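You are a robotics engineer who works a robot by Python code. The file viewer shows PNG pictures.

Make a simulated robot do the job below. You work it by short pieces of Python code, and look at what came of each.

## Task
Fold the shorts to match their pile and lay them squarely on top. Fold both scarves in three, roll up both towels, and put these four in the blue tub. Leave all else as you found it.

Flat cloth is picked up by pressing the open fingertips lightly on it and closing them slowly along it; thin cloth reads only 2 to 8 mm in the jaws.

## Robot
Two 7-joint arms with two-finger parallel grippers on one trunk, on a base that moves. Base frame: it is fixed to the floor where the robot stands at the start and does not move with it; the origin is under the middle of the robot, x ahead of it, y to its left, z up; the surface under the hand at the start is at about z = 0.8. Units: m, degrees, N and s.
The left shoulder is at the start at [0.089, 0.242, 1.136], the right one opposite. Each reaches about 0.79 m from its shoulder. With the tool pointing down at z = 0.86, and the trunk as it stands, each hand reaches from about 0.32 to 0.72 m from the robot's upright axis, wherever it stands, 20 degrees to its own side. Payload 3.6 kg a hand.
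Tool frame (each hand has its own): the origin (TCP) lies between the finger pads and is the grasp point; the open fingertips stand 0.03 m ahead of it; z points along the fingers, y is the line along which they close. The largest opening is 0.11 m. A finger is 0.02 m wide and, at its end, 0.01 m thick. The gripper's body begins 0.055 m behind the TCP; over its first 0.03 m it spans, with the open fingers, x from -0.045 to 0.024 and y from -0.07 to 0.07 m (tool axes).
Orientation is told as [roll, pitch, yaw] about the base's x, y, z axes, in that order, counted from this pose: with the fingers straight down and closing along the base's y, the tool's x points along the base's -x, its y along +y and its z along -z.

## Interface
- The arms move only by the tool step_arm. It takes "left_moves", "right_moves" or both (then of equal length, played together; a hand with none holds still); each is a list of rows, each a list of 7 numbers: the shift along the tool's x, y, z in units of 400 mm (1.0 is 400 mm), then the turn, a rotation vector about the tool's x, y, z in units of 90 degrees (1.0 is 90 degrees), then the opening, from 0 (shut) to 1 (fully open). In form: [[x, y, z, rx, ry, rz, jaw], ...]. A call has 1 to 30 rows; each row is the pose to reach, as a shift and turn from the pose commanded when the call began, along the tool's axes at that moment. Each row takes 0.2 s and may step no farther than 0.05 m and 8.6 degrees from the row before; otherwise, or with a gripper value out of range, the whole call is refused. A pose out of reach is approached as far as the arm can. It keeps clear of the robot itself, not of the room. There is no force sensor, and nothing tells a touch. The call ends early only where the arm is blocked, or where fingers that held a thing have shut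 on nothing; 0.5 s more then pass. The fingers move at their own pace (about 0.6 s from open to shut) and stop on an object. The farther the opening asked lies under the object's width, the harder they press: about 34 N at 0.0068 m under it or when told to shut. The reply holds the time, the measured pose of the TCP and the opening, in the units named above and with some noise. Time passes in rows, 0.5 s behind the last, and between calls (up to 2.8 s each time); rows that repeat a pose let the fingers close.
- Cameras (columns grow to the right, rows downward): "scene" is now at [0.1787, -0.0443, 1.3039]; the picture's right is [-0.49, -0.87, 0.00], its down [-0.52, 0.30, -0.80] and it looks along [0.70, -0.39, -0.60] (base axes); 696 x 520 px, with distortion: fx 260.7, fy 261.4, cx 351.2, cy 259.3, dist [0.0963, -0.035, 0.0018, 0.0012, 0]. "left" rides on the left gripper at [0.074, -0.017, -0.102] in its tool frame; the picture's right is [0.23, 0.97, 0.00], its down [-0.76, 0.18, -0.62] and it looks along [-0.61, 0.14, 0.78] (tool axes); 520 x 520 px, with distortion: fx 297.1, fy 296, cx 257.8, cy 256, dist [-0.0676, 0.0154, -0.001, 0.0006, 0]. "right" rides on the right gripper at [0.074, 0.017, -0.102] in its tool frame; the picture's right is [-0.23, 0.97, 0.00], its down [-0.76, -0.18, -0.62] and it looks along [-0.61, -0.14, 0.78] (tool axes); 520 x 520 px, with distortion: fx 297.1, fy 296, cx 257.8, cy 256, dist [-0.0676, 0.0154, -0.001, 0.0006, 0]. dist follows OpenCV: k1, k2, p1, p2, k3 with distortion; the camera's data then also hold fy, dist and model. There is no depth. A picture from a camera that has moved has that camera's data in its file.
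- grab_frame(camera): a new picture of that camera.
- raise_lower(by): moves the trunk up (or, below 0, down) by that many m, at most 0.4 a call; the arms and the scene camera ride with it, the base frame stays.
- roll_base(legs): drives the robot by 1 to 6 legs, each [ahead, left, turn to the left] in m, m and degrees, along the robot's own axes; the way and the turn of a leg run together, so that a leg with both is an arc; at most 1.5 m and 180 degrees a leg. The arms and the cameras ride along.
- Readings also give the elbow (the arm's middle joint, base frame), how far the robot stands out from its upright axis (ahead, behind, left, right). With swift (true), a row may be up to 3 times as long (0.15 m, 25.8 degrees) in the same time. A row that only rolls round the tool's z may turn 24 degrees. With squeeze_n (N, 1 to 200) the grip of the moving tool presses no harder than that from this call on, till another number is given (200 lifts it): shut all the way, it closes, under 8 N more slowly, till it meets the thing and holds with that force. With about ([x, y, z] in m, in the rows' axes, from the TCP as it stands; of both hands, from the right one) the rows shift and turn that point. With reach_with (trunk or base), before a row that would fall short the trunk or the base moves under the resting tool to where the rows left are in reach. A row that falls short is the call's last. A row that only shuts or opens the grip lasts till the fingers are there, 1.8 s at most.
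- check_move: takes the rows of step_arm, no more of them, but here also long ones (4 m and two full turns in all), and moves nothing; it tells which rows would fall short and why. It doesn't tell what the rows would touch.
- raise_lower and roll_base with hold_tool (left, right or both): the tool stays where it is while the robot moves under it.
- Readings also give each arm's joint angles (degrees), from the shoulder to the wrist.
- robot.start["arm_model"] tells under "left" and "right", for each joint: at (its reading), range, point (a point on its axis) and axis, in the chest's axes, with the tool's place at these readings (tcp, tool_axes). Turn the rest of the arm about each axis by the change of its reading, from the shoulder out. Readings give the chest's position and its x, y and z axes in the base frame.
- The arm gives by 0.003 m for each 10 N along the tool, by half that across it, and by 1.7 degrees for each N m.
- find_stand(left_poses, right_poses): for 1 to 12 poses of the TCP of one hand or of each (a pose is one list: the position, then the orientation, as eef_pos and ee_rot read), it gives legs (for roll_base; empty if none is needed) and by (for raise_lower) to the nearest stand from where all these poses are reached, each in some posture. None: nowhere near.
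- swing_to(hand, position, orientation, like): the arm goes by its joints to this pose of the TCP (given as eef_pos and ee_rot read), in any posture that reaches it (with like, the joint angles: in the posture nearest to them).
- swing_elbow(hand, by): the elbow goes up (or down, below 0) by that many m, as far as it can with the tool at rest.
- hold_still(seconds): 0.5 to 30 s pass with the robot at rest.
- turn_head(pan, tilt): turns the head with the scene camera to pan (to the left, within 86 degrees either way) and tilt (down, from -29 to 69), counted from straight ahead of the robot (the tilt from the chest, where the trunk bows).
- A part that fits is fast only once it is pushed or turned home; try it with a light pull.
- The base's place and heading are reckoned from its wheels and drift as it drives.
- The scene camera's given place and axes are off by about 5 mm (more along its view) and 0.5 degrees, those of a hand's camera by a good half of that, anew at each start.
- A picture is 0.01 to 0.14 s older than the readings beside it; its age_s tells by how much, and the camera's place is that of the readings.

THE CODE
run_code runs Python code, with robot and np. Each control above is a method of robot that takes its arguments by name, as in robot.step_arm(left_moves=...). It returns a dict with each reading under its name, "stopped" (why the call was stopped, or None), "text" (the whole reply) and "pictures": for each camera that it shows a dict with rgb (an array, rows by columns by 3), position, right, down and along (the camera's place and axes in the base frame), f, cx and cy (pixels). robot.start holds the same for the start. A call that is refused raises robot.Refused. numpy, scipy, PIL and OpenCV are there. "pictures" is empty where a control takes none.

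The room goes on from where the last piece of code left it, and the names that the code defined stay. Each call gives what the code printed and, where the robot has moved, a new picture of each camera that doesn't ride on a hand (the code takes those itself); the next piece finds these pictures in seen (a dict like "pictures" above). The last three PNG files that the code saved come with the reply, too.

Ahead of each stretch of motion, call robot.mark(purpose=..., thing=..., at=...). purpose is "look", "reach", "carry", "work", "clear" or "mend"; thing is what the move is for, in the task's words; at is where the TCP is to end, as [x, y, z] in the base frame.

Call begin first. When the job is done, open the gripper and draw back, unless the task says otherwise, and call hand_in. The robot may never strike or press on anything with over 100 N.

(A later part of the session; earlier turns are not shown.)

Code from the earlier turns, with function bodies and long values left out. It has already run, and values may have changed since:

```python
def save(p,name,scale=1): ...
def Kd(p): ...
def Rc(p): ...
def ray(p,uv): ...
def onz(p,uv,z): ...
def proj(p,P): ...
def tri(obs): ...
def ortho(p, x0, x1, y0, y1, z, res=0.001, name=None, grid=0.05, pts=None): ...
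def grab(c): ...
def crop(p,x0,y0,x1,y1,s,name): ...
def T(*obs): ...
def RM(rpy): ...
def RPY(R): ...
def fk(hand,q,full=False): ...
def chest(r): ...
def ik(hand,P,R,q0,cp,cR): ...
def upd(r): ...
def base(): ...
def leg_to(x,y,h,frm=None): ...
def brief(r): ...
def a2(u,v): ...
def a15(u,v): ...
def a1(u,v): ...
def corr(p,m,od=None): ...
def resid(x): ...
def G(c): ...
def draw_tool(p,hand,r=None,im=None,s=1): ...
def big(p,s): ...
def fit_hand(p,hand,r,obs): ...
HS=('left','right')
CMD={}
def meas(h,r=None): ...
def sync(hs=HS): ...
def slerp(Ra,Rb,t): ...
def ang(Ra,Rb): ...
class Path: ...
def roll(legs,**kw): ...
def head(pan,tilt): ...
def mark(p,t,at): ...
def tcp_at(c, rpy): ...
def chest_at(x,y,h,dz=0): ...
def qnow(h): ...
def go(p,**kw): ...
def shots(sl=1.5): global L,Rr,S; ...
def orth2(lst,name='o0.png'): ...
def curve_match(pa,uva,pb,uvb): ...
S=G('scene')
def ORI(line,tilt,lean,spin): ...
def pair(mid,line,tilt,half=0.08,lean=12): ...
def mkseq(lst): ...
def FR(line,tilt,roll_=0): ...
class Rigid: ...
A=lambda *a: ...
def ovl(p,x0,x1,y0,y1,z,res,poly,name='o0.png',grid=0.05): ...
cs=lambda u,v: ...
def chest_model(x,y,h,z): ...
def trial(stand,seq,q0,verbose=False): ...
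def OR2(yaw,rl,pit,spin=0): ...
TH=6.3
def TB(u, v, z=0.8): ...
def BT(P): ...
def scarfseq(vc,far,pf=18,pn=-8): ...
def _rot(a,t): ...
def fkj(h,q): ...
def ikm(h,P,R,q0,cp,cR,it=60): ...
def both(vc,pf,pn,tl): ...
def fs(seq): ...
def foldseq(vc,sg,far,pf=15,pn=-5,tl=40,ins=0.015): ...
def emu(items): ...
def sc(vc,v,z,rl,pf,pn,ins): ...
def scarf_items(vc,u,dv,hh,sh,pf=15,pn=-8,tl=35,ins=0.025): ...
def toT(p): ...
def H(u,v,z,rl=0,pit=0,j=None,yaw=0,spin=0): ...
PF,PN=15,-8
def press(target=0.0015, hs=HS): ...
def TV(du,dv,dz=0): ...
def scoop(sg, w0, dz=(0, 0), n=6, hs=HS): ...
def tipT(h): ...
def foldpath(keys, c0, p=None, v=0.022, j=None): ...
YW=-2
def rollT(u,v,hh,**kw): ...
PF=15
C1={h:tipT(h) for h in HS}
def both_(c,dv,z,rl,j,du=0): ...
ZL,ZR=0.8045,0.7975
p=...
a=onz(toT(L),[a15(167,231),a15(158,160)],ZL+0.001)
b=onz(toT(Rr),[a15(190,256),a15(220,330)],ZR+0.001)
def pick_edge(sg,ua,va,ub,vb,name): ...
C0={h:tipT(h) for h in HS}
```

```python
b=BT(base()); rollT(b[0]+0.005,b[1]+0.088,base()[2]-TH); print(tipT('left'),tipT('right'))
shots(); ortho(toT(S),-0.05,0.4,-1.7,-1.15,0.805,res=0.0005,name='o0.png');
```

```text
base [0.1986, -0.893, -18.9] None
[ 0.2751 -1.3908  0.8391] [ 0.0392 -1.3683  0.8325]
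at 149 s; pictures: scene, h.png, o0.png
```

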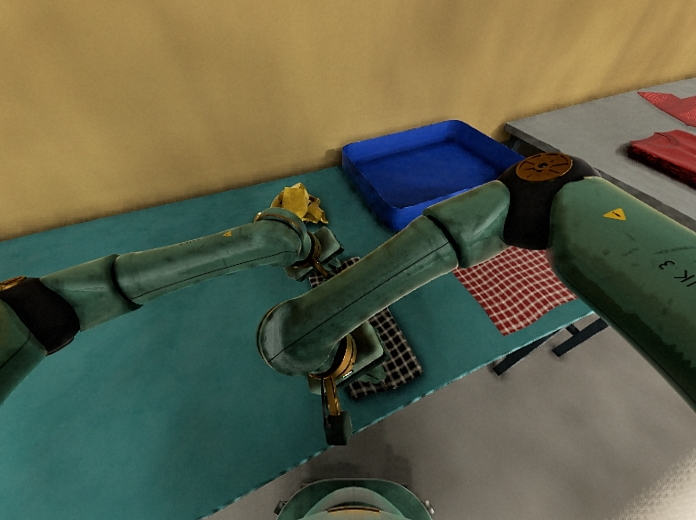

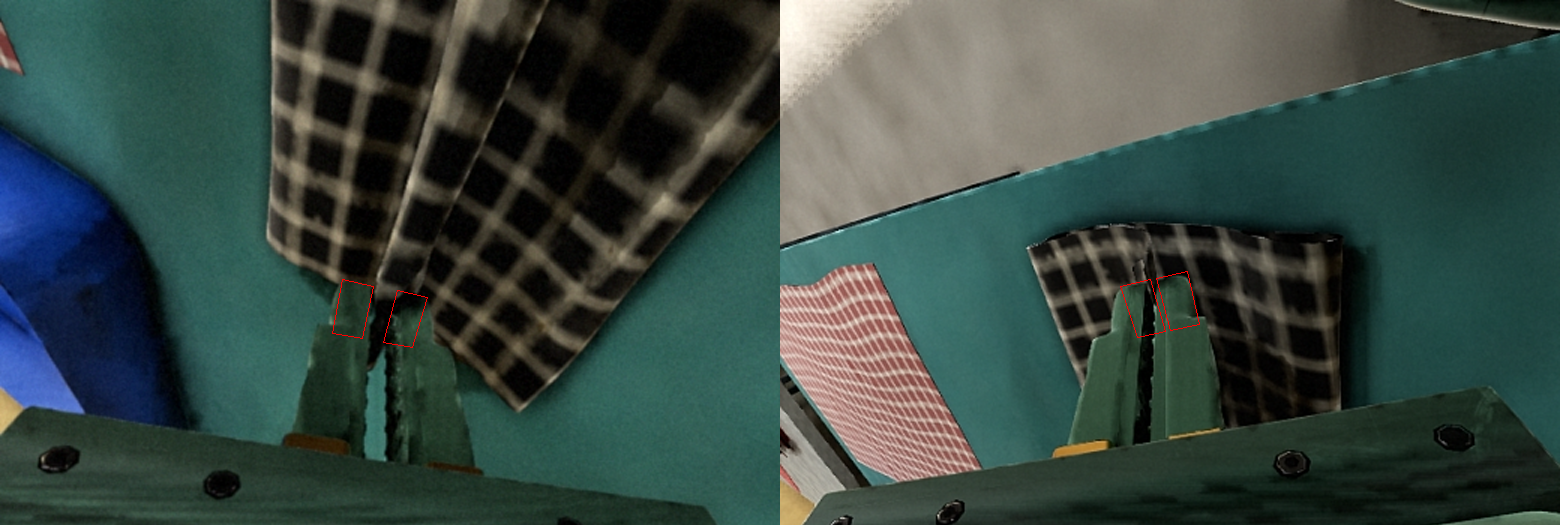

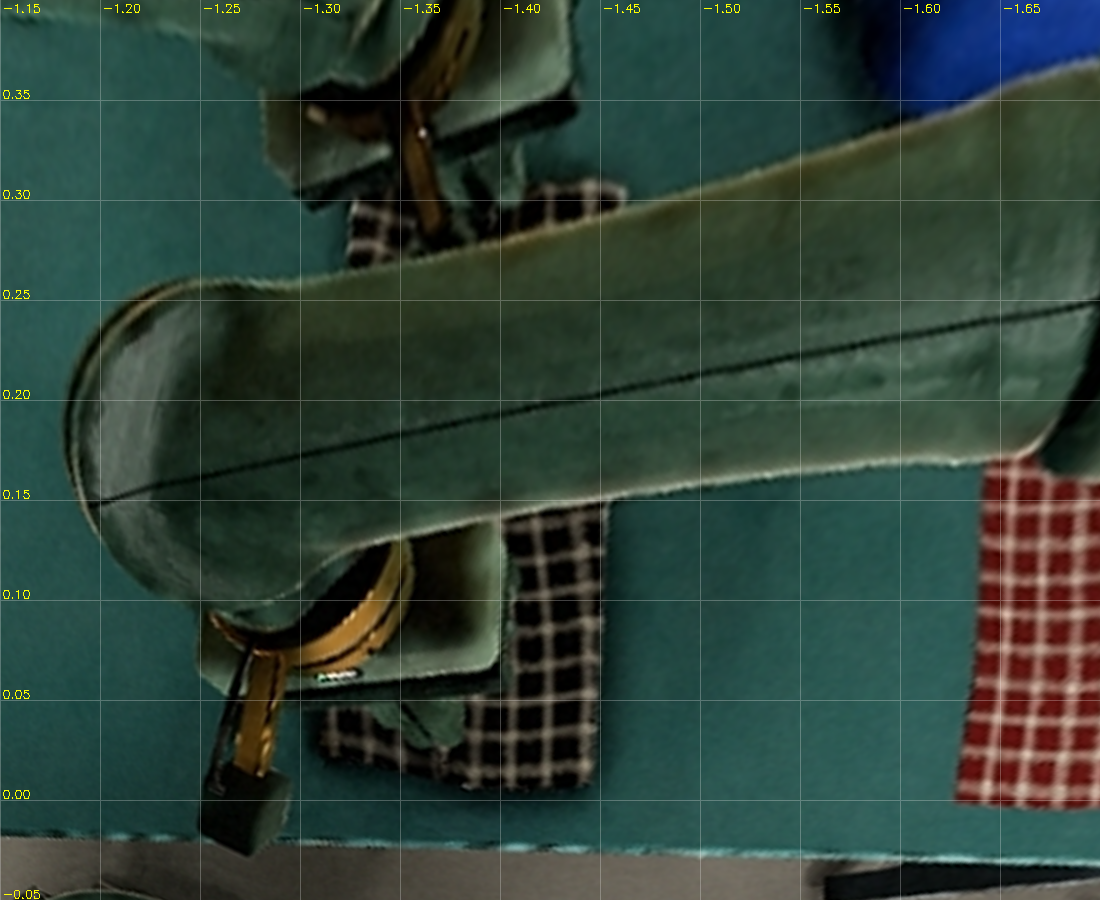

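```python
C1={h:tipT(h) for h in HS}
p=Path().to(**both_(C1,0.008,0.021,-28,0),n=2).to(**both_(C1,0.011,0.018,-22,0.16),n=3).to(**both_(C1,0.026,0.015,-12,0.18),n=3).to(**both_(C1,0.064,0.015,-6,0.2),n=3).to(**both_(C1,0.07,0.05,0,0.3),n=2).to(**both_(C1,0.03,0.09,0,0.37),n=2)
mark('clear','the black scarf',p.last('left')[0])
go(p); shots(); ortho(toT(S),-0.05,0.4,-1.7,-1.15,0.805,res=0.0005,name='o0.png');
```

```text
left [0.7258, -1.0076, 0.9257] [0.1, -15.0, 4.1] w 0.0404 err mm [ 0.1 -0.4 -0.4] q [  88.   18.  -85.   92.  102. -114.  134.]
right [0.4816, -1.0121, 0.9189] [-0.1, 7.9, 4.0] w 0.041 err mm [ 0.5 -0.8  0.3] q [  90.   15.  -94.  121.  123. -110.  119.]
at 153 s; pictures: scene, h.png, o0.png
```

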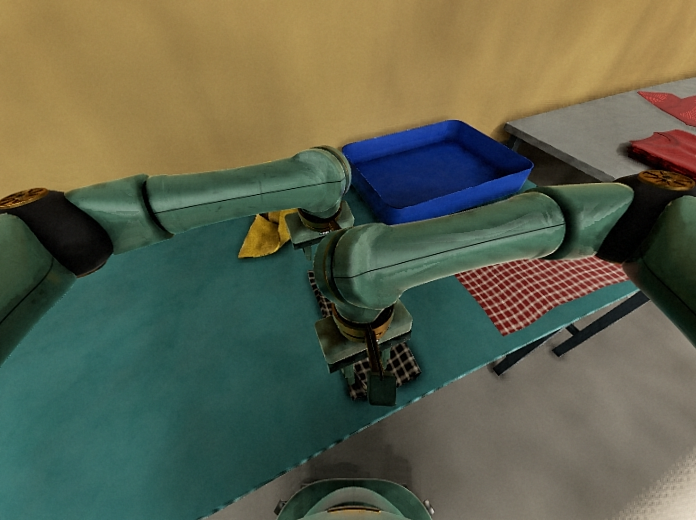

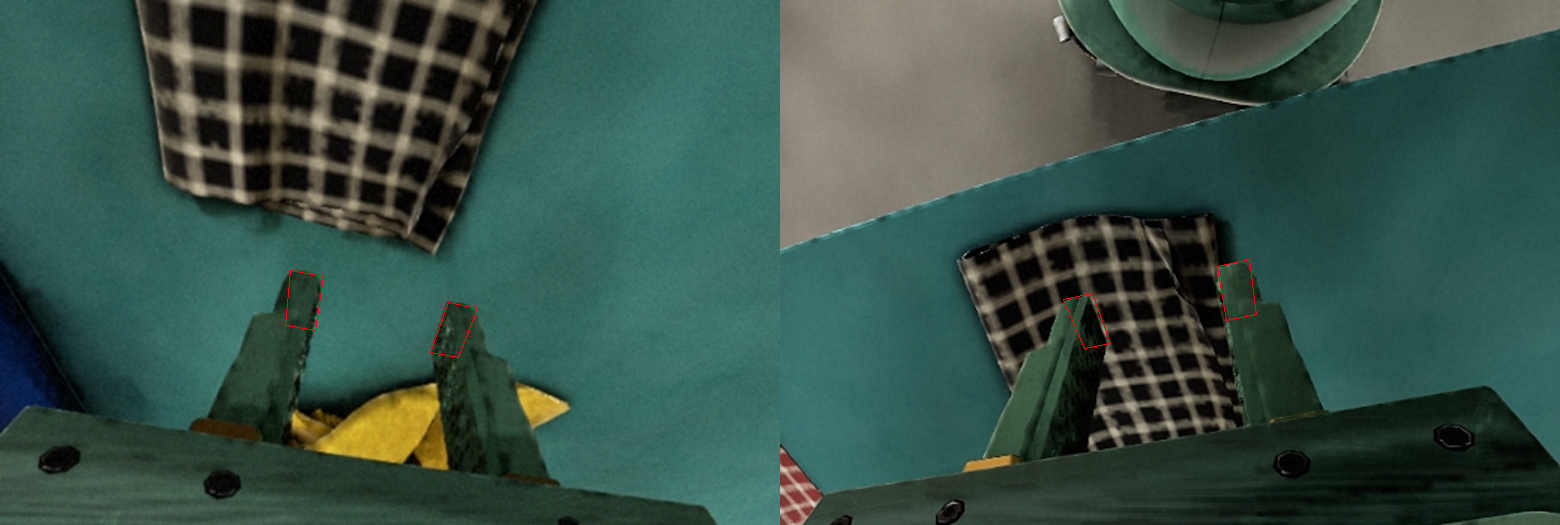

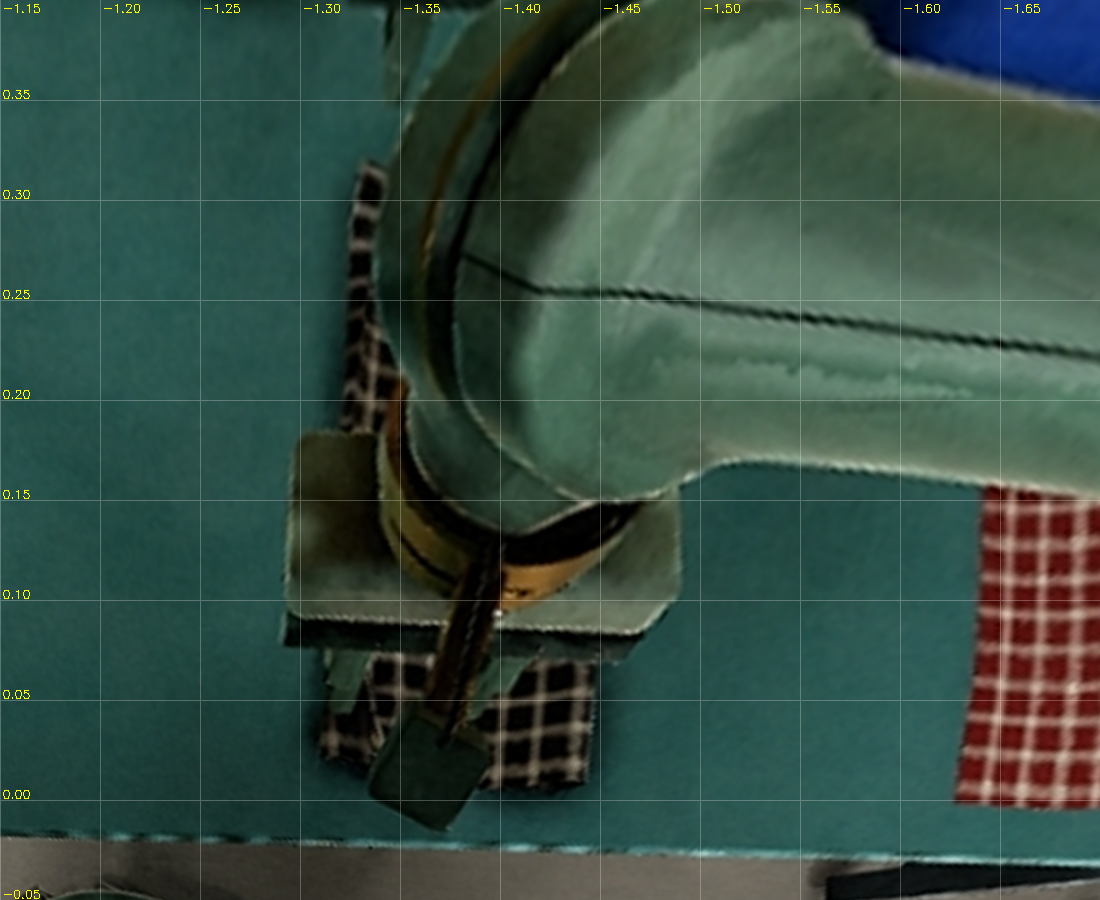

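```python
tl_=H(0.268,-1.663,0.84,0,PF,0.37,YW); tr_=H(0.028,-1.647,0.835,0,PN,0.37,YW)
mark('reach','the red checked scarf',tl_[0])
rollT(-0.25,-1.565,-25)
go(Path().to(l=tl_,r=tr_,v=0.03)); shots()
```

```text
base [0.2243, -1.2623, -19.0] None
left [0.7511, -1.3077, 0.8716] [0.1, -15.1, 4.0] w 0.0404 err mm [-0.7  0.7  0. ] q [  80.   30.  -86.  101.   92. -108.  129.]
right [0.5035, -1.3193, 0.8661] [-0.1, 7.8, 3.9] w 0.041 err mm [-0.4  0.1  0. ] q [  82.    4.  -98.  112.  114. -108.  121.]
at 157 s; pictures: scene, h.png
```

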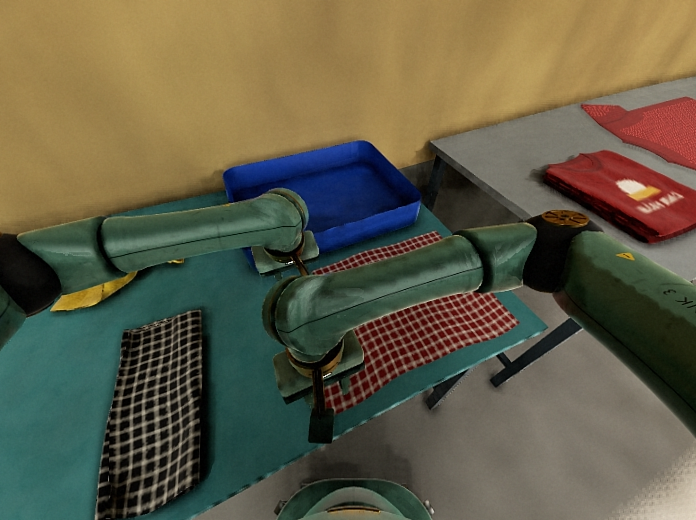

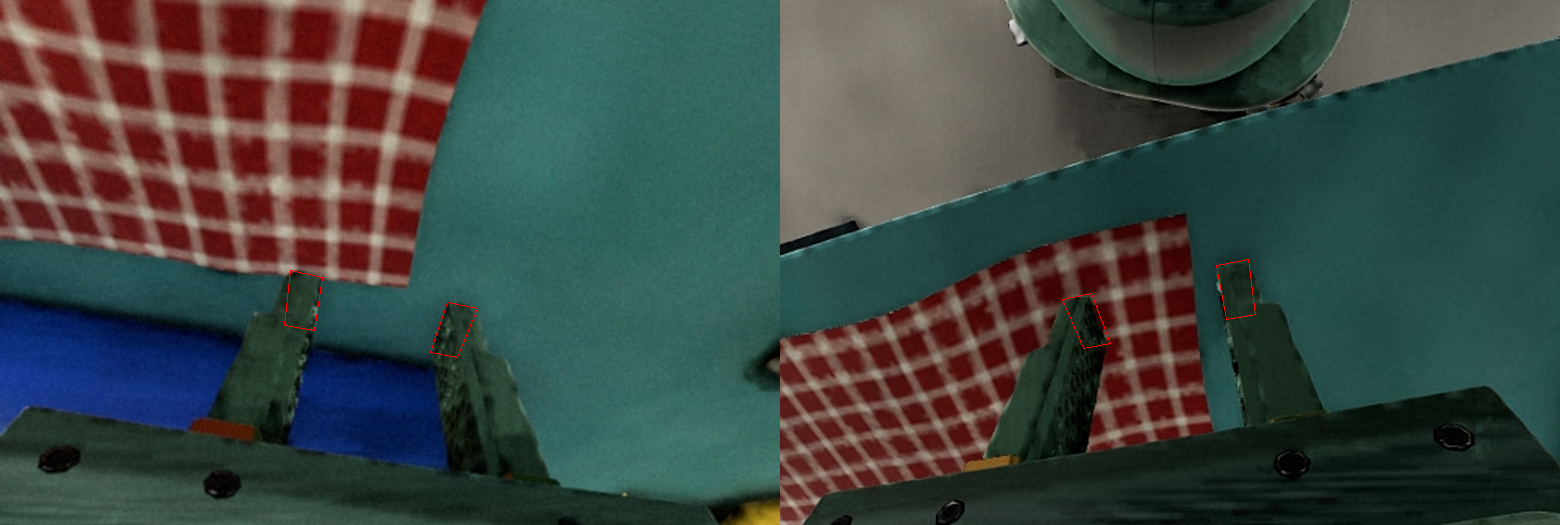

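```python
a=onz(toT(L),[a15(408,287),a15(420,222)],ZL+0.001); b=onz(toT(Rr),[a15(405,214),a15(414,300)],ZR+0.001); print(a,b)
print('right corners',onz(toT(S),[a1(437,231),a1(520,324)],0.802))
ZL-=0.001
pick_edge(1,a[0,0]-0.03,a[:,1].mean(),b[0,0]+0.03,b[:,1].mean(),'the red checked scarf'); shots()
```

```text
[[ 0.2942 -1.6503  0.8055]
 [ 0.2636 -1.6524  0.8055]] [[-0.0022 -1.6329  0.7985]
 [ 0.0322 -1.6378  0.7985]]
right corners [[ 0.279  -2.069   0.802 ]
 [-0.0143 -2.0471  0.802 ]]
left [0.748, -1.3127, 0.8368] [-1.6, -15.1, 4.5] w 0.0401 err mm [-0.5  0.6  3.2] q [  76.   29.  -86.   99.   85. -102.  126.]
right [0.5035, -1.3232, 0.8287] [-1.7, 7.9, 3.9] w 0.0413 err mm [-0.7  0.7  1.6] q [  78.    3. -101.  108.  108. -107.  118.]
at 158 s; pictures: scene, h.png
```

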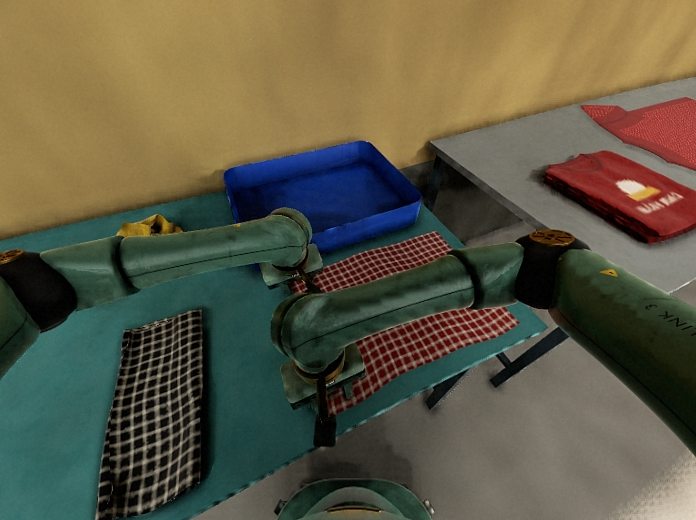

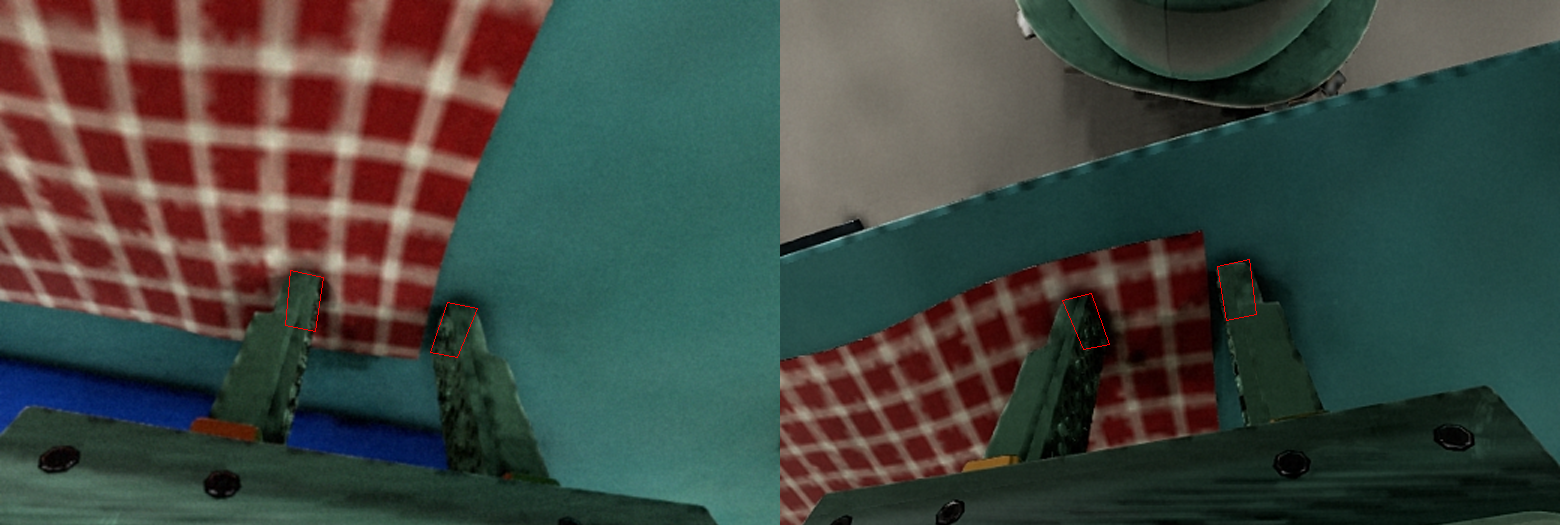

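```python
scoop(1,0.04,dz=(0.001,0)).run()
C0={h:tipT(h) for h in HS}; DU=0.03; print(C0)
mark('work','the red scarf: first fold',H(0.26,-1.88,0.83,35,PF)[0])
ok=go(foldpath([(0,0,-1.5),(-0.025,0.04,5),(-0.055,0.052,20),(-0.066,0.03,32)],C0))
if ok:
    b=BT(base()); rollT(b[0]-0.004,b[1]-0.128,base()[2]-TH); print(tipT('left'),tipT('right'))
shots(); ortho(toT(S),-0.05,0.4,-2.15,-1.6,0.805,res=0.0005,name='o0.png');
```

```text
left [0.7496, -1.3301, 0.8373] [-1.9, -15.0, 4.8] w 0.0074 err mm [-0.9  1.1  2.2] q [  76.   26.  -86.   96.   85. -102.  127.]
right [0.5061, -1.3404, 0.8288] [-1.6, 7.7, 4.0] w 0.002 err mm [-0.1  1.4  1.2] q [  78.    7. -100.  110.  108. -108.  117.]
{'left': array([ 0.2642, -1.6863,  0.8035]), 'right': array([ 0.0278, -1.6704,  0.7965])}
left [0.7566, -1.4131, 0.8601] [32.9, -12.9, -3.5] w 0.0075 err mm [-0.5  1.4 -0.2] q [  84.  -15.  -97.   38.  109. -131.  122.]
right [0.5128, -1.4252, 0.8527] [32.0, 6.7, 8.5] w 0.002 err mm [ 0.1 -0.3 -0.2] q [ 61.  38. -76. 117. 112. -89.  72.]
base [0.2314, -1.3875, -19.4] None
[ 0.2572 -1.8803  0.8337] [ 0.0207 -1.8643  0.8264]
at 164 s; pictures: scene, h.png, o0.png
```

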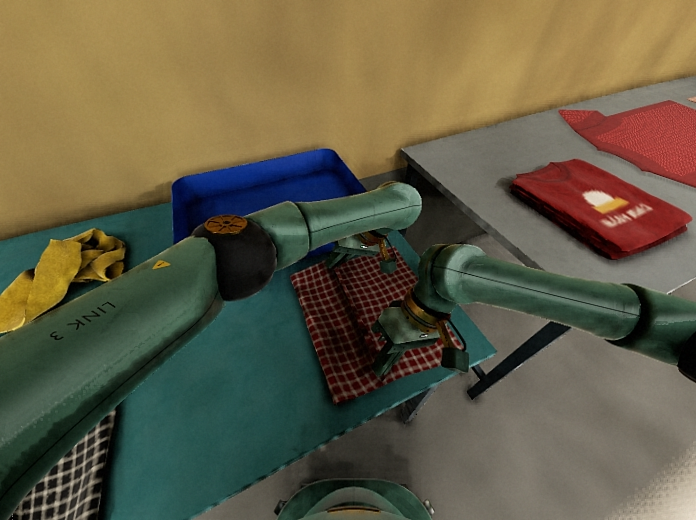

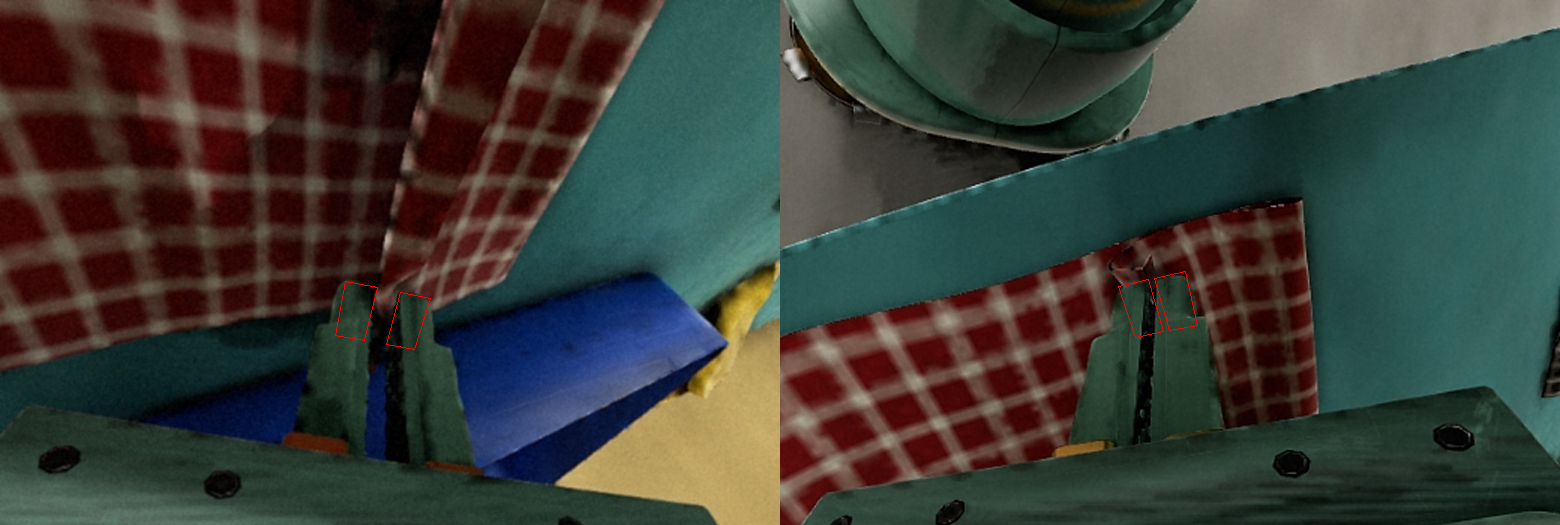

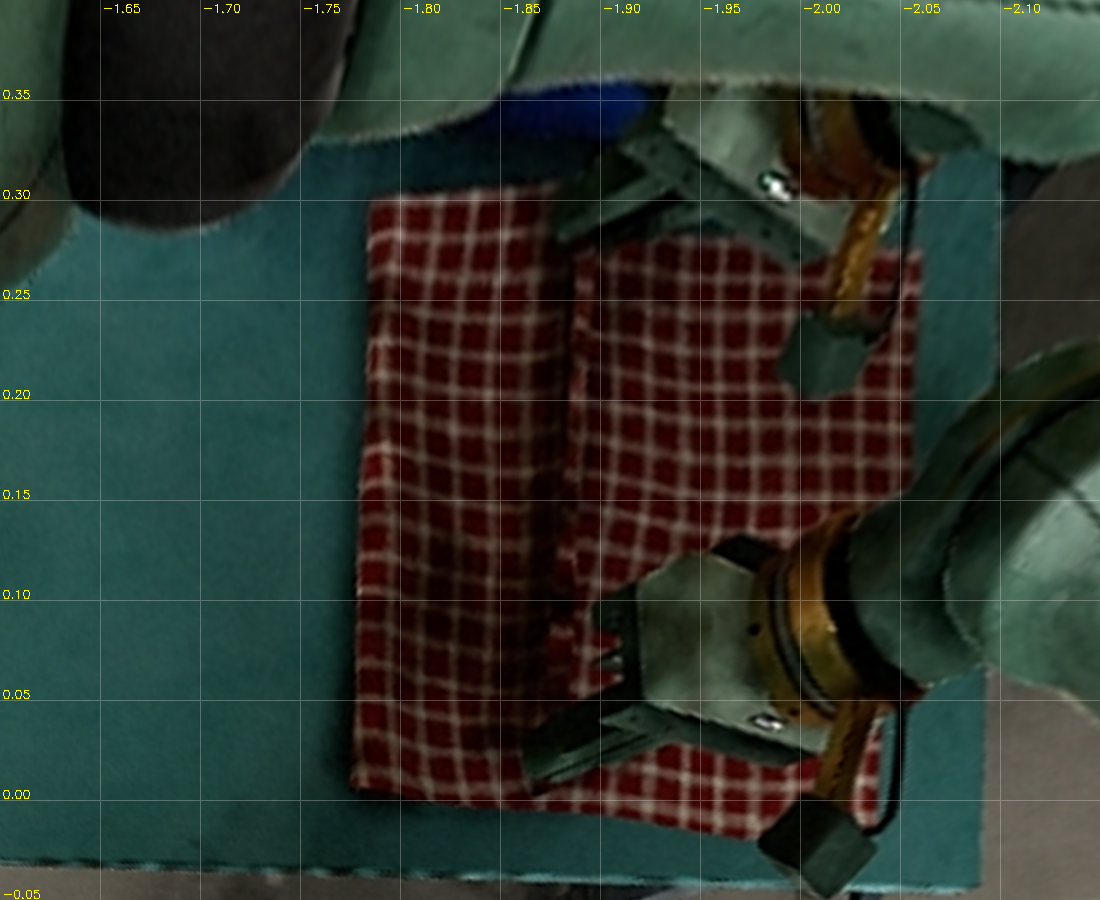

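```python
ZL,ZR=0.8045,0.7975
C1={h:tipT(h) for h in HS}
p=Path().to(**both_(C1,-0.002,0.014,30,0),n=2).to(**both_(C1,-0.004,0.012,23,0.16),n=3).to(**both_(C1,-0.02,0.009,12,0.18),n=3).to(**both_(C1,-0.06,0.009,8,0.2),n=3).to(**both_(C1,-0.085,0.038,0,0.37,-0.01),n=3)
mark('clear','the red scarf',p.last('left')[0])
if go(p):
    mark('reach','the red checked scarf',H(0.25,-2.04,0.84,0,PF)[0])
    b=BT(base()); rollT(b[0]-0.002,b[1]-0.07,base()[2]-TH); print(tipT('left'),tipT('right'))
shots(); ortho(toT(S),-0.05,0.4,-2.15,-1.6,0.805,res=0.0005,name='o0.png');
```

```text
left [0.7641, -1.6108, 0.8744] [0.1, -14.9, 4.3] w 0.0404 err mm [-0.1  0.4  0.3] q [  84.   -4.  -87.   59.   92. -103.  120.]
right [0.5202, -1.6219, 0.8668] [0.2, 7.9, 4.1] w 0.041 err mm [ 0.4 -0.1  0.2] q [  81.   36.  -92.  123.  113. -110.  100.]
base [0.2412, -1.4569, -19.3] None
[ 0.2448 -2.0349  0.8427] [ 0.0087 -2.0185  0.8354]
at 169 s; pictures: scene, h.png, o0.png
```

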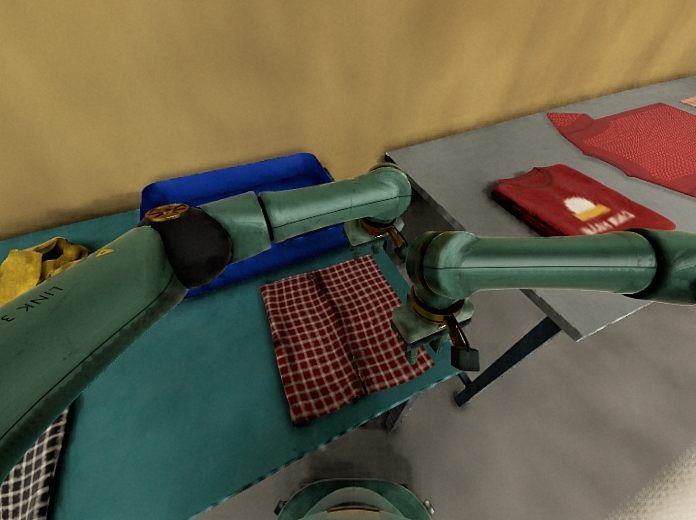

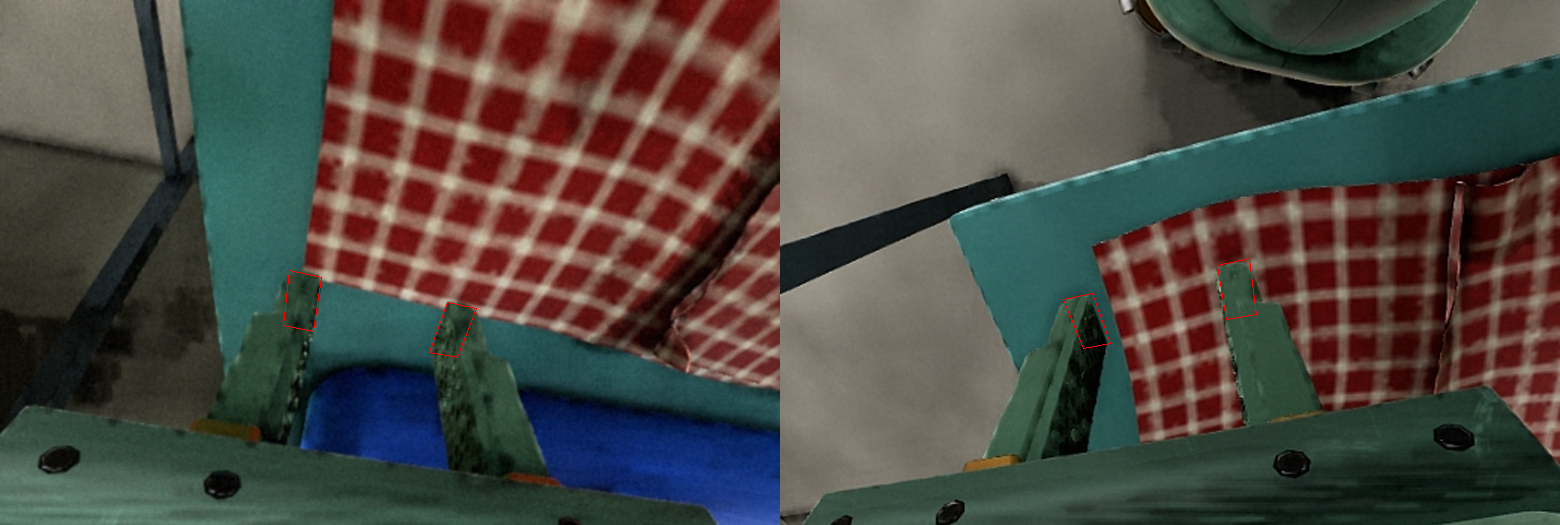

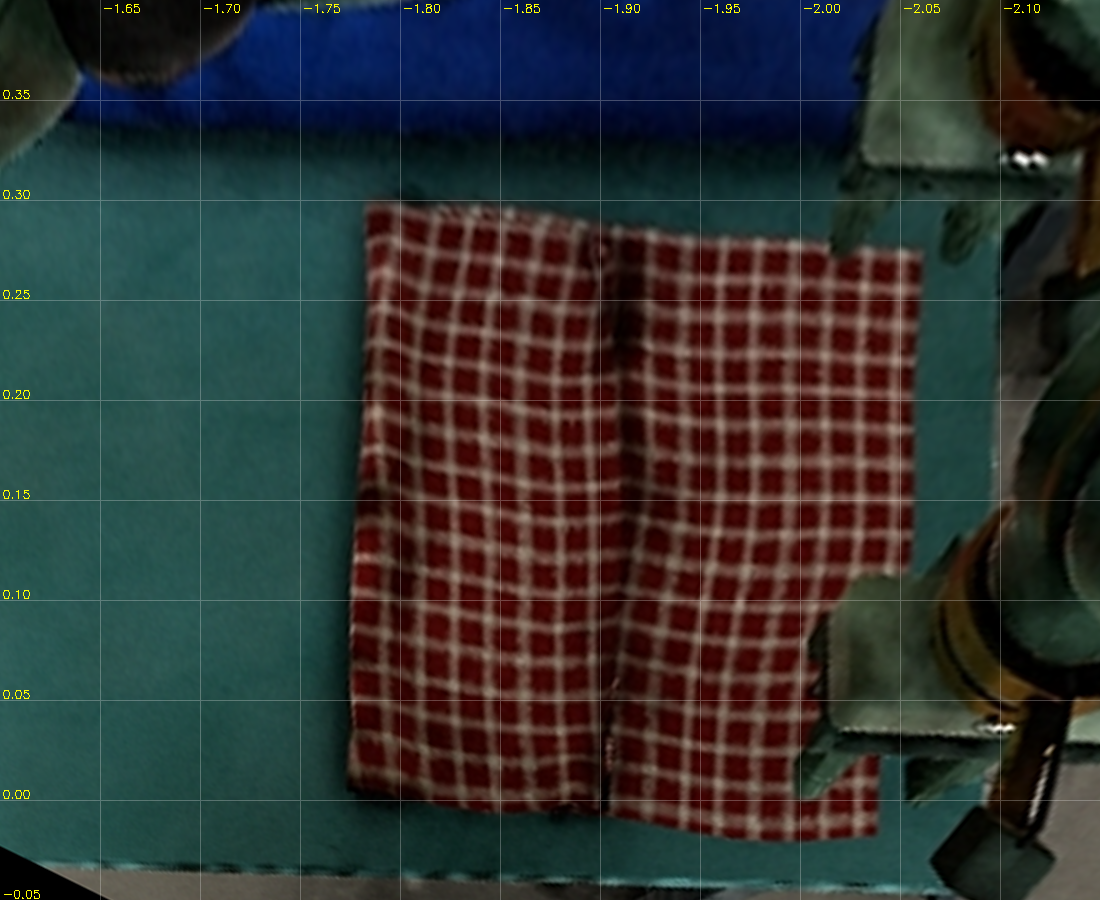

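```python
a=onz(toT(L),[a15(303,276),a15(313,205)],ZL+0.001); b=onz(toT(Rr),[a15(313,246),a15(335,330)],ZR+0.001); print(a,b)
ZL-=0.001
pick_edge(-1,a[0,0]-0.03,a[:,1].mean(),b[0,0]+0.03,b[:,1].mean(),'the red checked scarf'); shots()
ZL+=0.001
```

```text
[[ 0.2772 -2.066   0.8055]
 [ 0.2436 -2.0636  0.8055]] [[-0.0191 -2.0428  0.7985]
 [ 0.0177 -2.0459  0.7985]]
left [0.7735, -1.6925, 0.8362] [1.3, -15.2, 4.0] w 0.0404 err mm [0.1 1.5 2.6] q [ 81. -11. -88.  46.  87. -96. 113.]
right [0.528, -1.6996, 0.8288] [1.5, 8.0, 4.4] w 0.041 err mm [-0.7  0.6  1.7] q [  75.   37.  -92.  119.  106. -106.   92.]
at 170 s; pictures: scene, h.png
```

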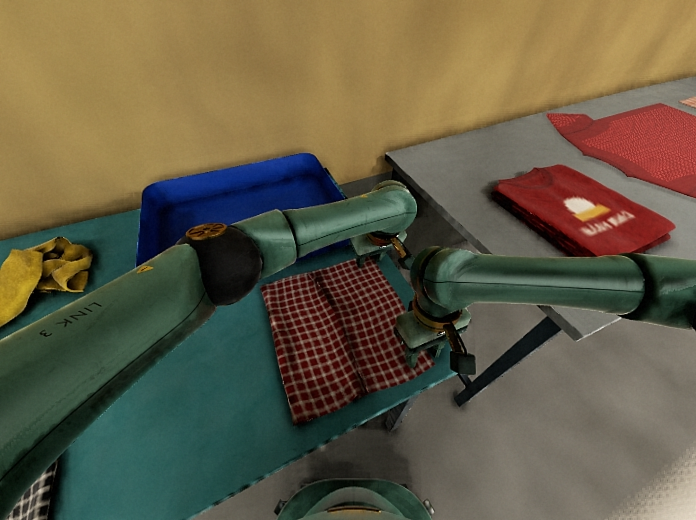

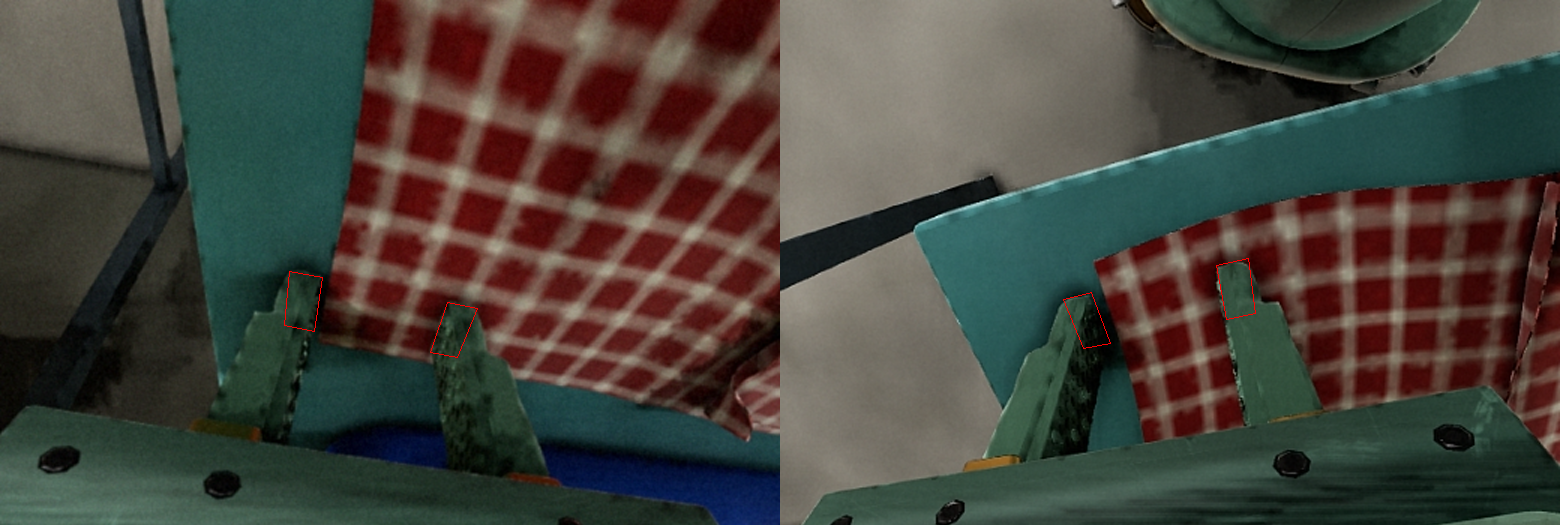

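```python
scoop(-1,0.04).run()
C0={h:tipT(h) for h in HS}; DU=0.07; print(C0)
mark('work','the red scarf: second fold',H(0.26,-1.85,0.83,-30,PF)[0])
ok=go(foldpath([(0,0,1.5),(0.03,0.045,-5),(0.07,0.065,-18),(0.085,0.038,-30)],C0))
if ok:
    b=BT(base()); rollT(b[0]+0.006,b[1]+0.09,base()[2]-TH); print(tipT('left'),tipT('right'))
shots(); ortho(toT(S),-0.05,0.4,-2.15,-1.6,0.805,res=0.0005,name='o0.png');
```

```text
left [0.7705, -1.6757, 0.8367] [1.3, -15.1, 3.7] w 0.002 err mm [-0.9  0.4  2.6] q [ 81.  -6. -88.  54.  88. -98. 117.]
right [0.5268, -1.6818, 0.8289] [1.3, 7.8, 4.5] w 0.0086 err mm [0.1 0.5 1.3] q [  75.   34.  -93.  119.  106. -106.   96.]
{'left': array([ 0.2472, -2.0298,  0.8025]), 'right': array([ 0.0109, -2.0094,  0.7965])}
left [0.7666, -1.5741, 0.8677] [-30.9, -13.0, 11.9] w 0.002 err mm [-0.1  0.3 -0.1] q [ 70.  33. -79. 103.  68. -73. 121.]
right [0.5222, -1.5804, 0.8615] [-30.1, 6.8, 0.5] w 0.0087 err mm [0.1 0.4 0.1] q [  96.   -7. -114.  106.  130. -121.  134.]
base [0.2315, -1.3647, -19.3] None
[ 0.2582 -1.8554  0.8405] [ 0.0219 -1.8343  0.8349]
at 176 s; pictures: scene, h.png, o0.png
```

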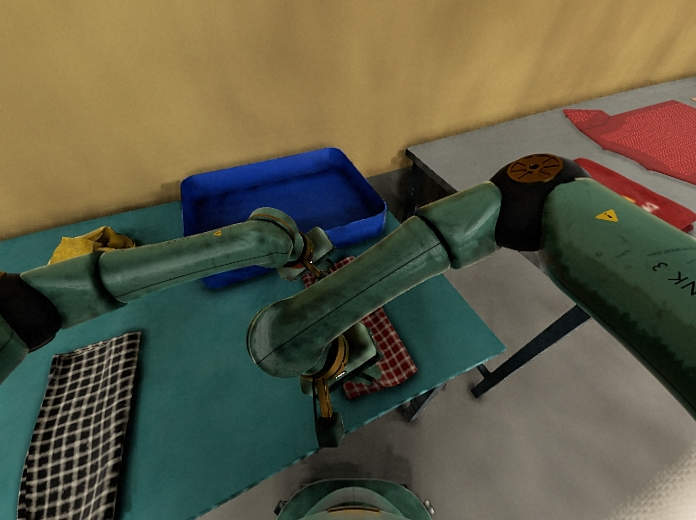

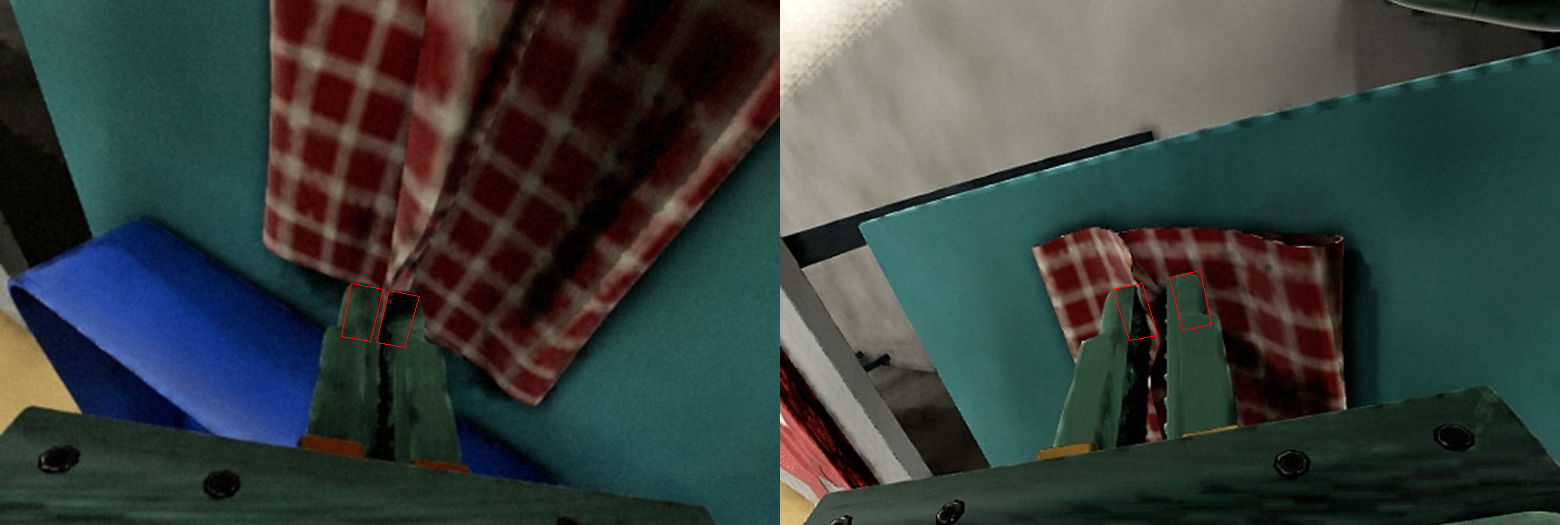

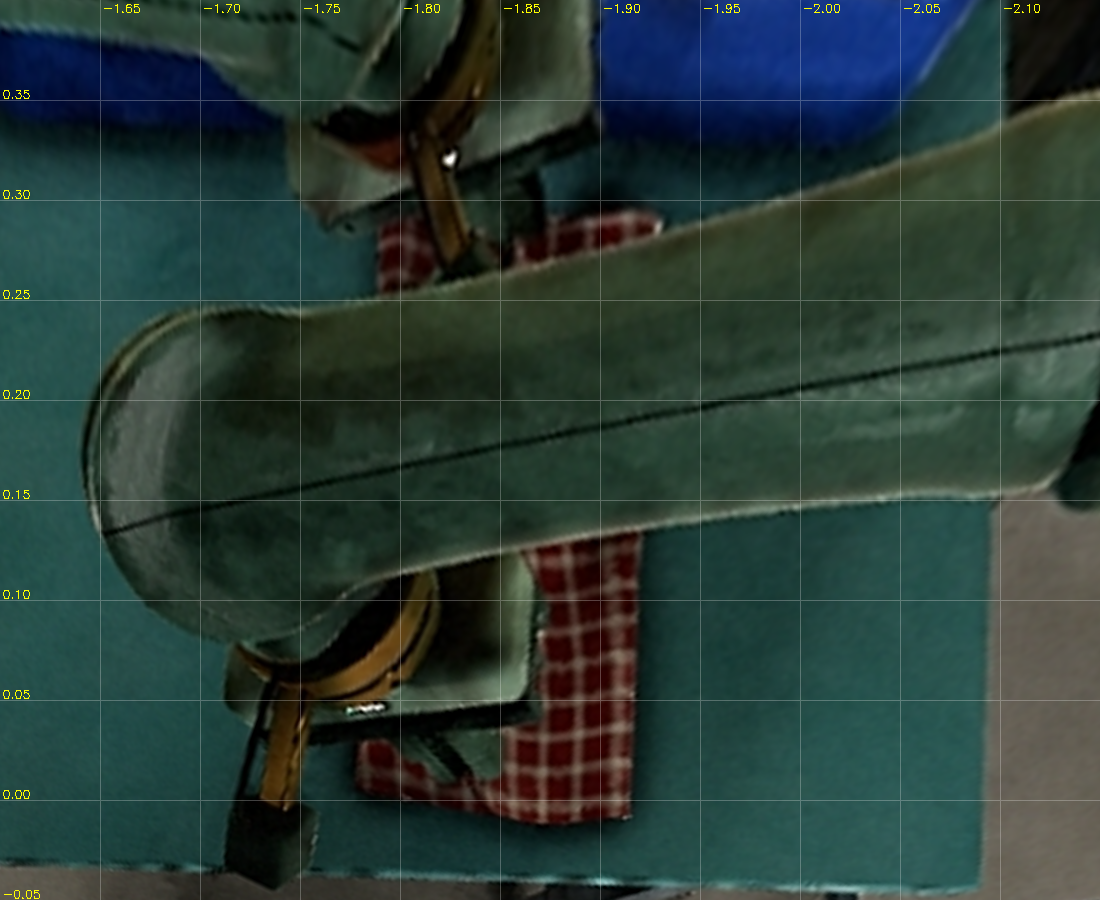

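```python
def RB(x,y,z):
    b=base(); a=np.radians(b[2]); return np.array([b[0]+x*np.cos(a)-y*np.sin(a),b[1]+x*np.sin(a)+y*np.cos(a),z])
C1={h:tipT(h) for h in HS}
p=Path().to(**both_(C1,0.008,0.021,-28,0),n=2).to(**both_(C1,0.011,0.018,-22,0.16),n=3).to(**both_(C1,0.026,0.015,-12,0.18),n=3).to(**both_(C1,0.064,0.015,-6,0.2),n=3).to(**both_(C1,0.07,0.05,0,0.3),n=2)
hd=base()[2]
p.to(l=(RB(0.48,0.26,1.02),[0,-10,hd],0.4),r=(RB(0.43,-0.26,1.02),[0,-5,hd],0.4),lvia=[p.last('left')[0]+[0,0,0.12]],rvia=[p.last('right')[0]+[0.03,-0.05,0.1]],v=0.045)
mark('clear','the red scarf',p.last('left')[0])
go(p); shots(); ortho(toT(S),-0.08,0.8,-2.15,-1.15,0.805,res=0.0008,name='o0.png');
```

```text
left [0.7703, -1.278, 1.0205] [0.0, -10.0, -19.4] w 0.0431 err mm [-0.2 -0.   0.5] q [  95.   58.  -77.  116.  122. -116.   96.]
right [0.5512, -1.7538, 1.0196] [-0.1, -4.9, -19.4] w 0.0445 err mm [-0.2 -1.6 -0.4] q [  88.   59.  -68.  123.  132. -126.  107.]
at 182 s; pictures: scene, h.png, o0.png
```

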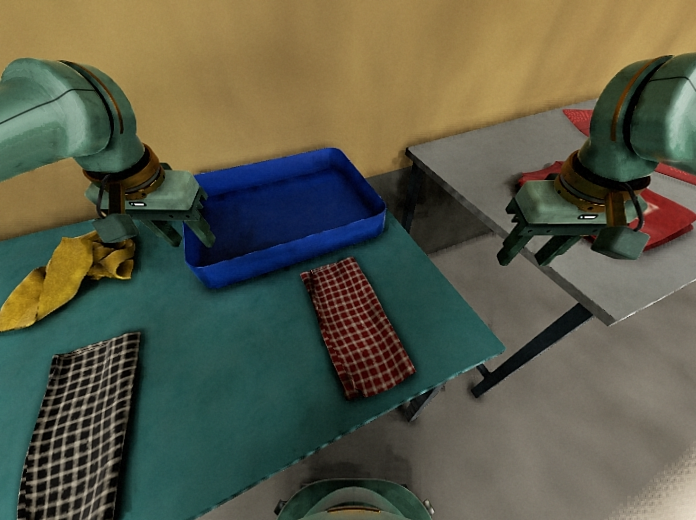

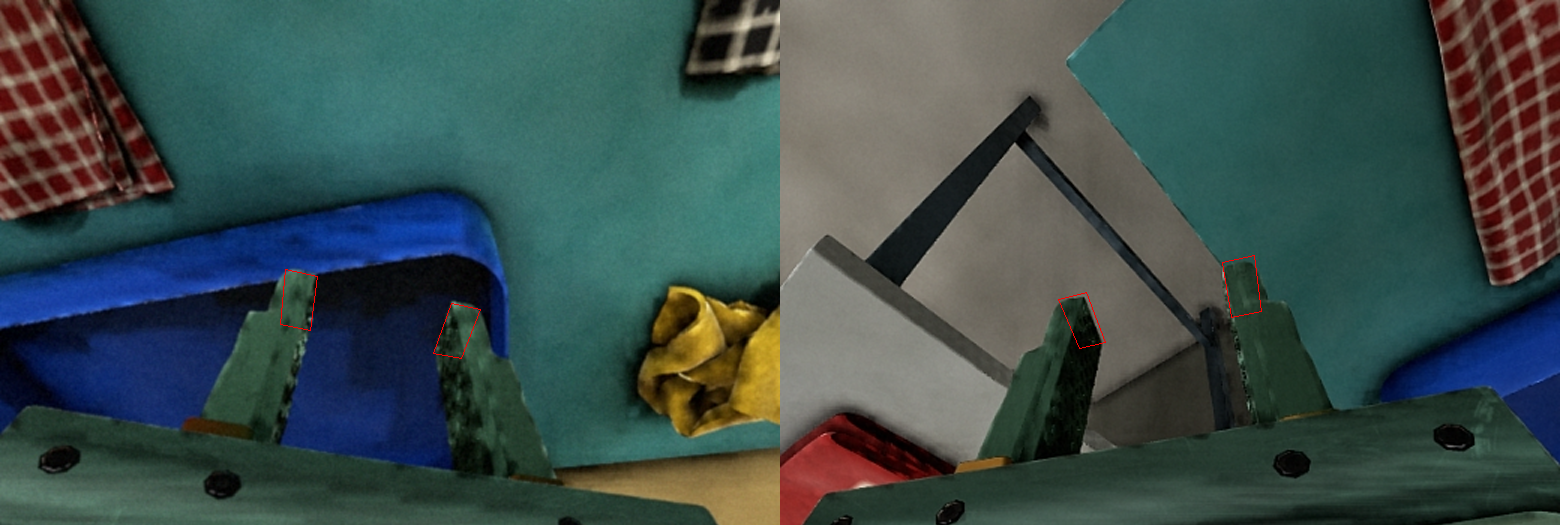

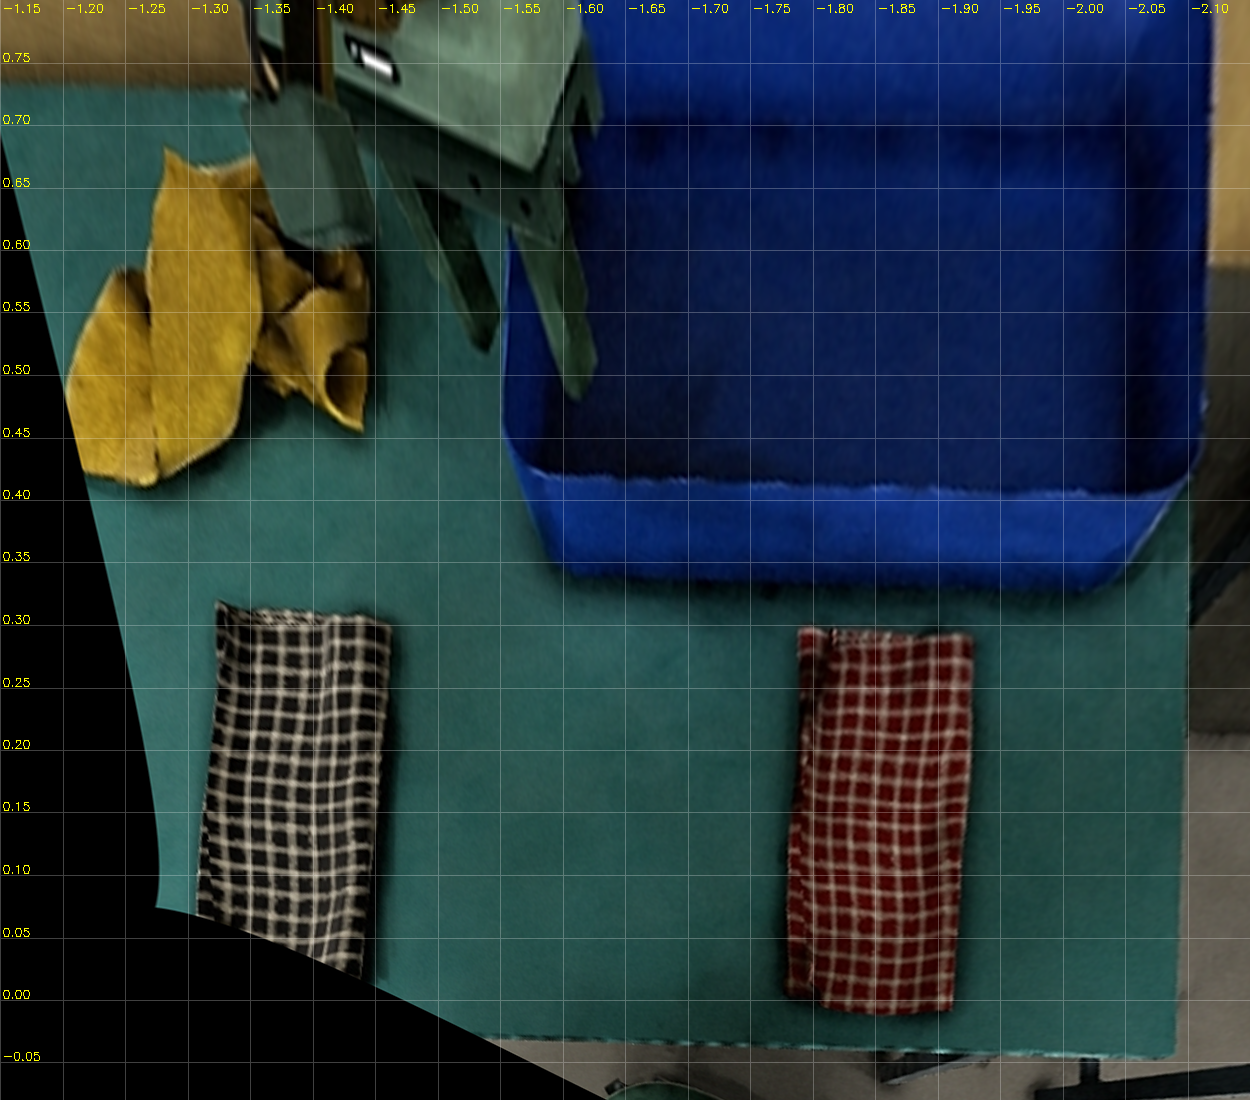

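```python
mark('reach','the yellow towel',TB(0.42,-1.2,0.95))
rollT(-0.175,-1.2,-1)
shots(); ortho(toT(S),0.3,0.8,-1.6,-1.05,0.82,res=0.0005,name='o0.png'); print(tipT('left'),tipT('right'))
```

```text
base [0.2608, -0.8973, 5.0] None
[ 0.3061 -0.9455  0.989 ] [ 0.2428 -1.4659  0.9889]
at 186 s; pictures: scene, h.png, o0.png
```

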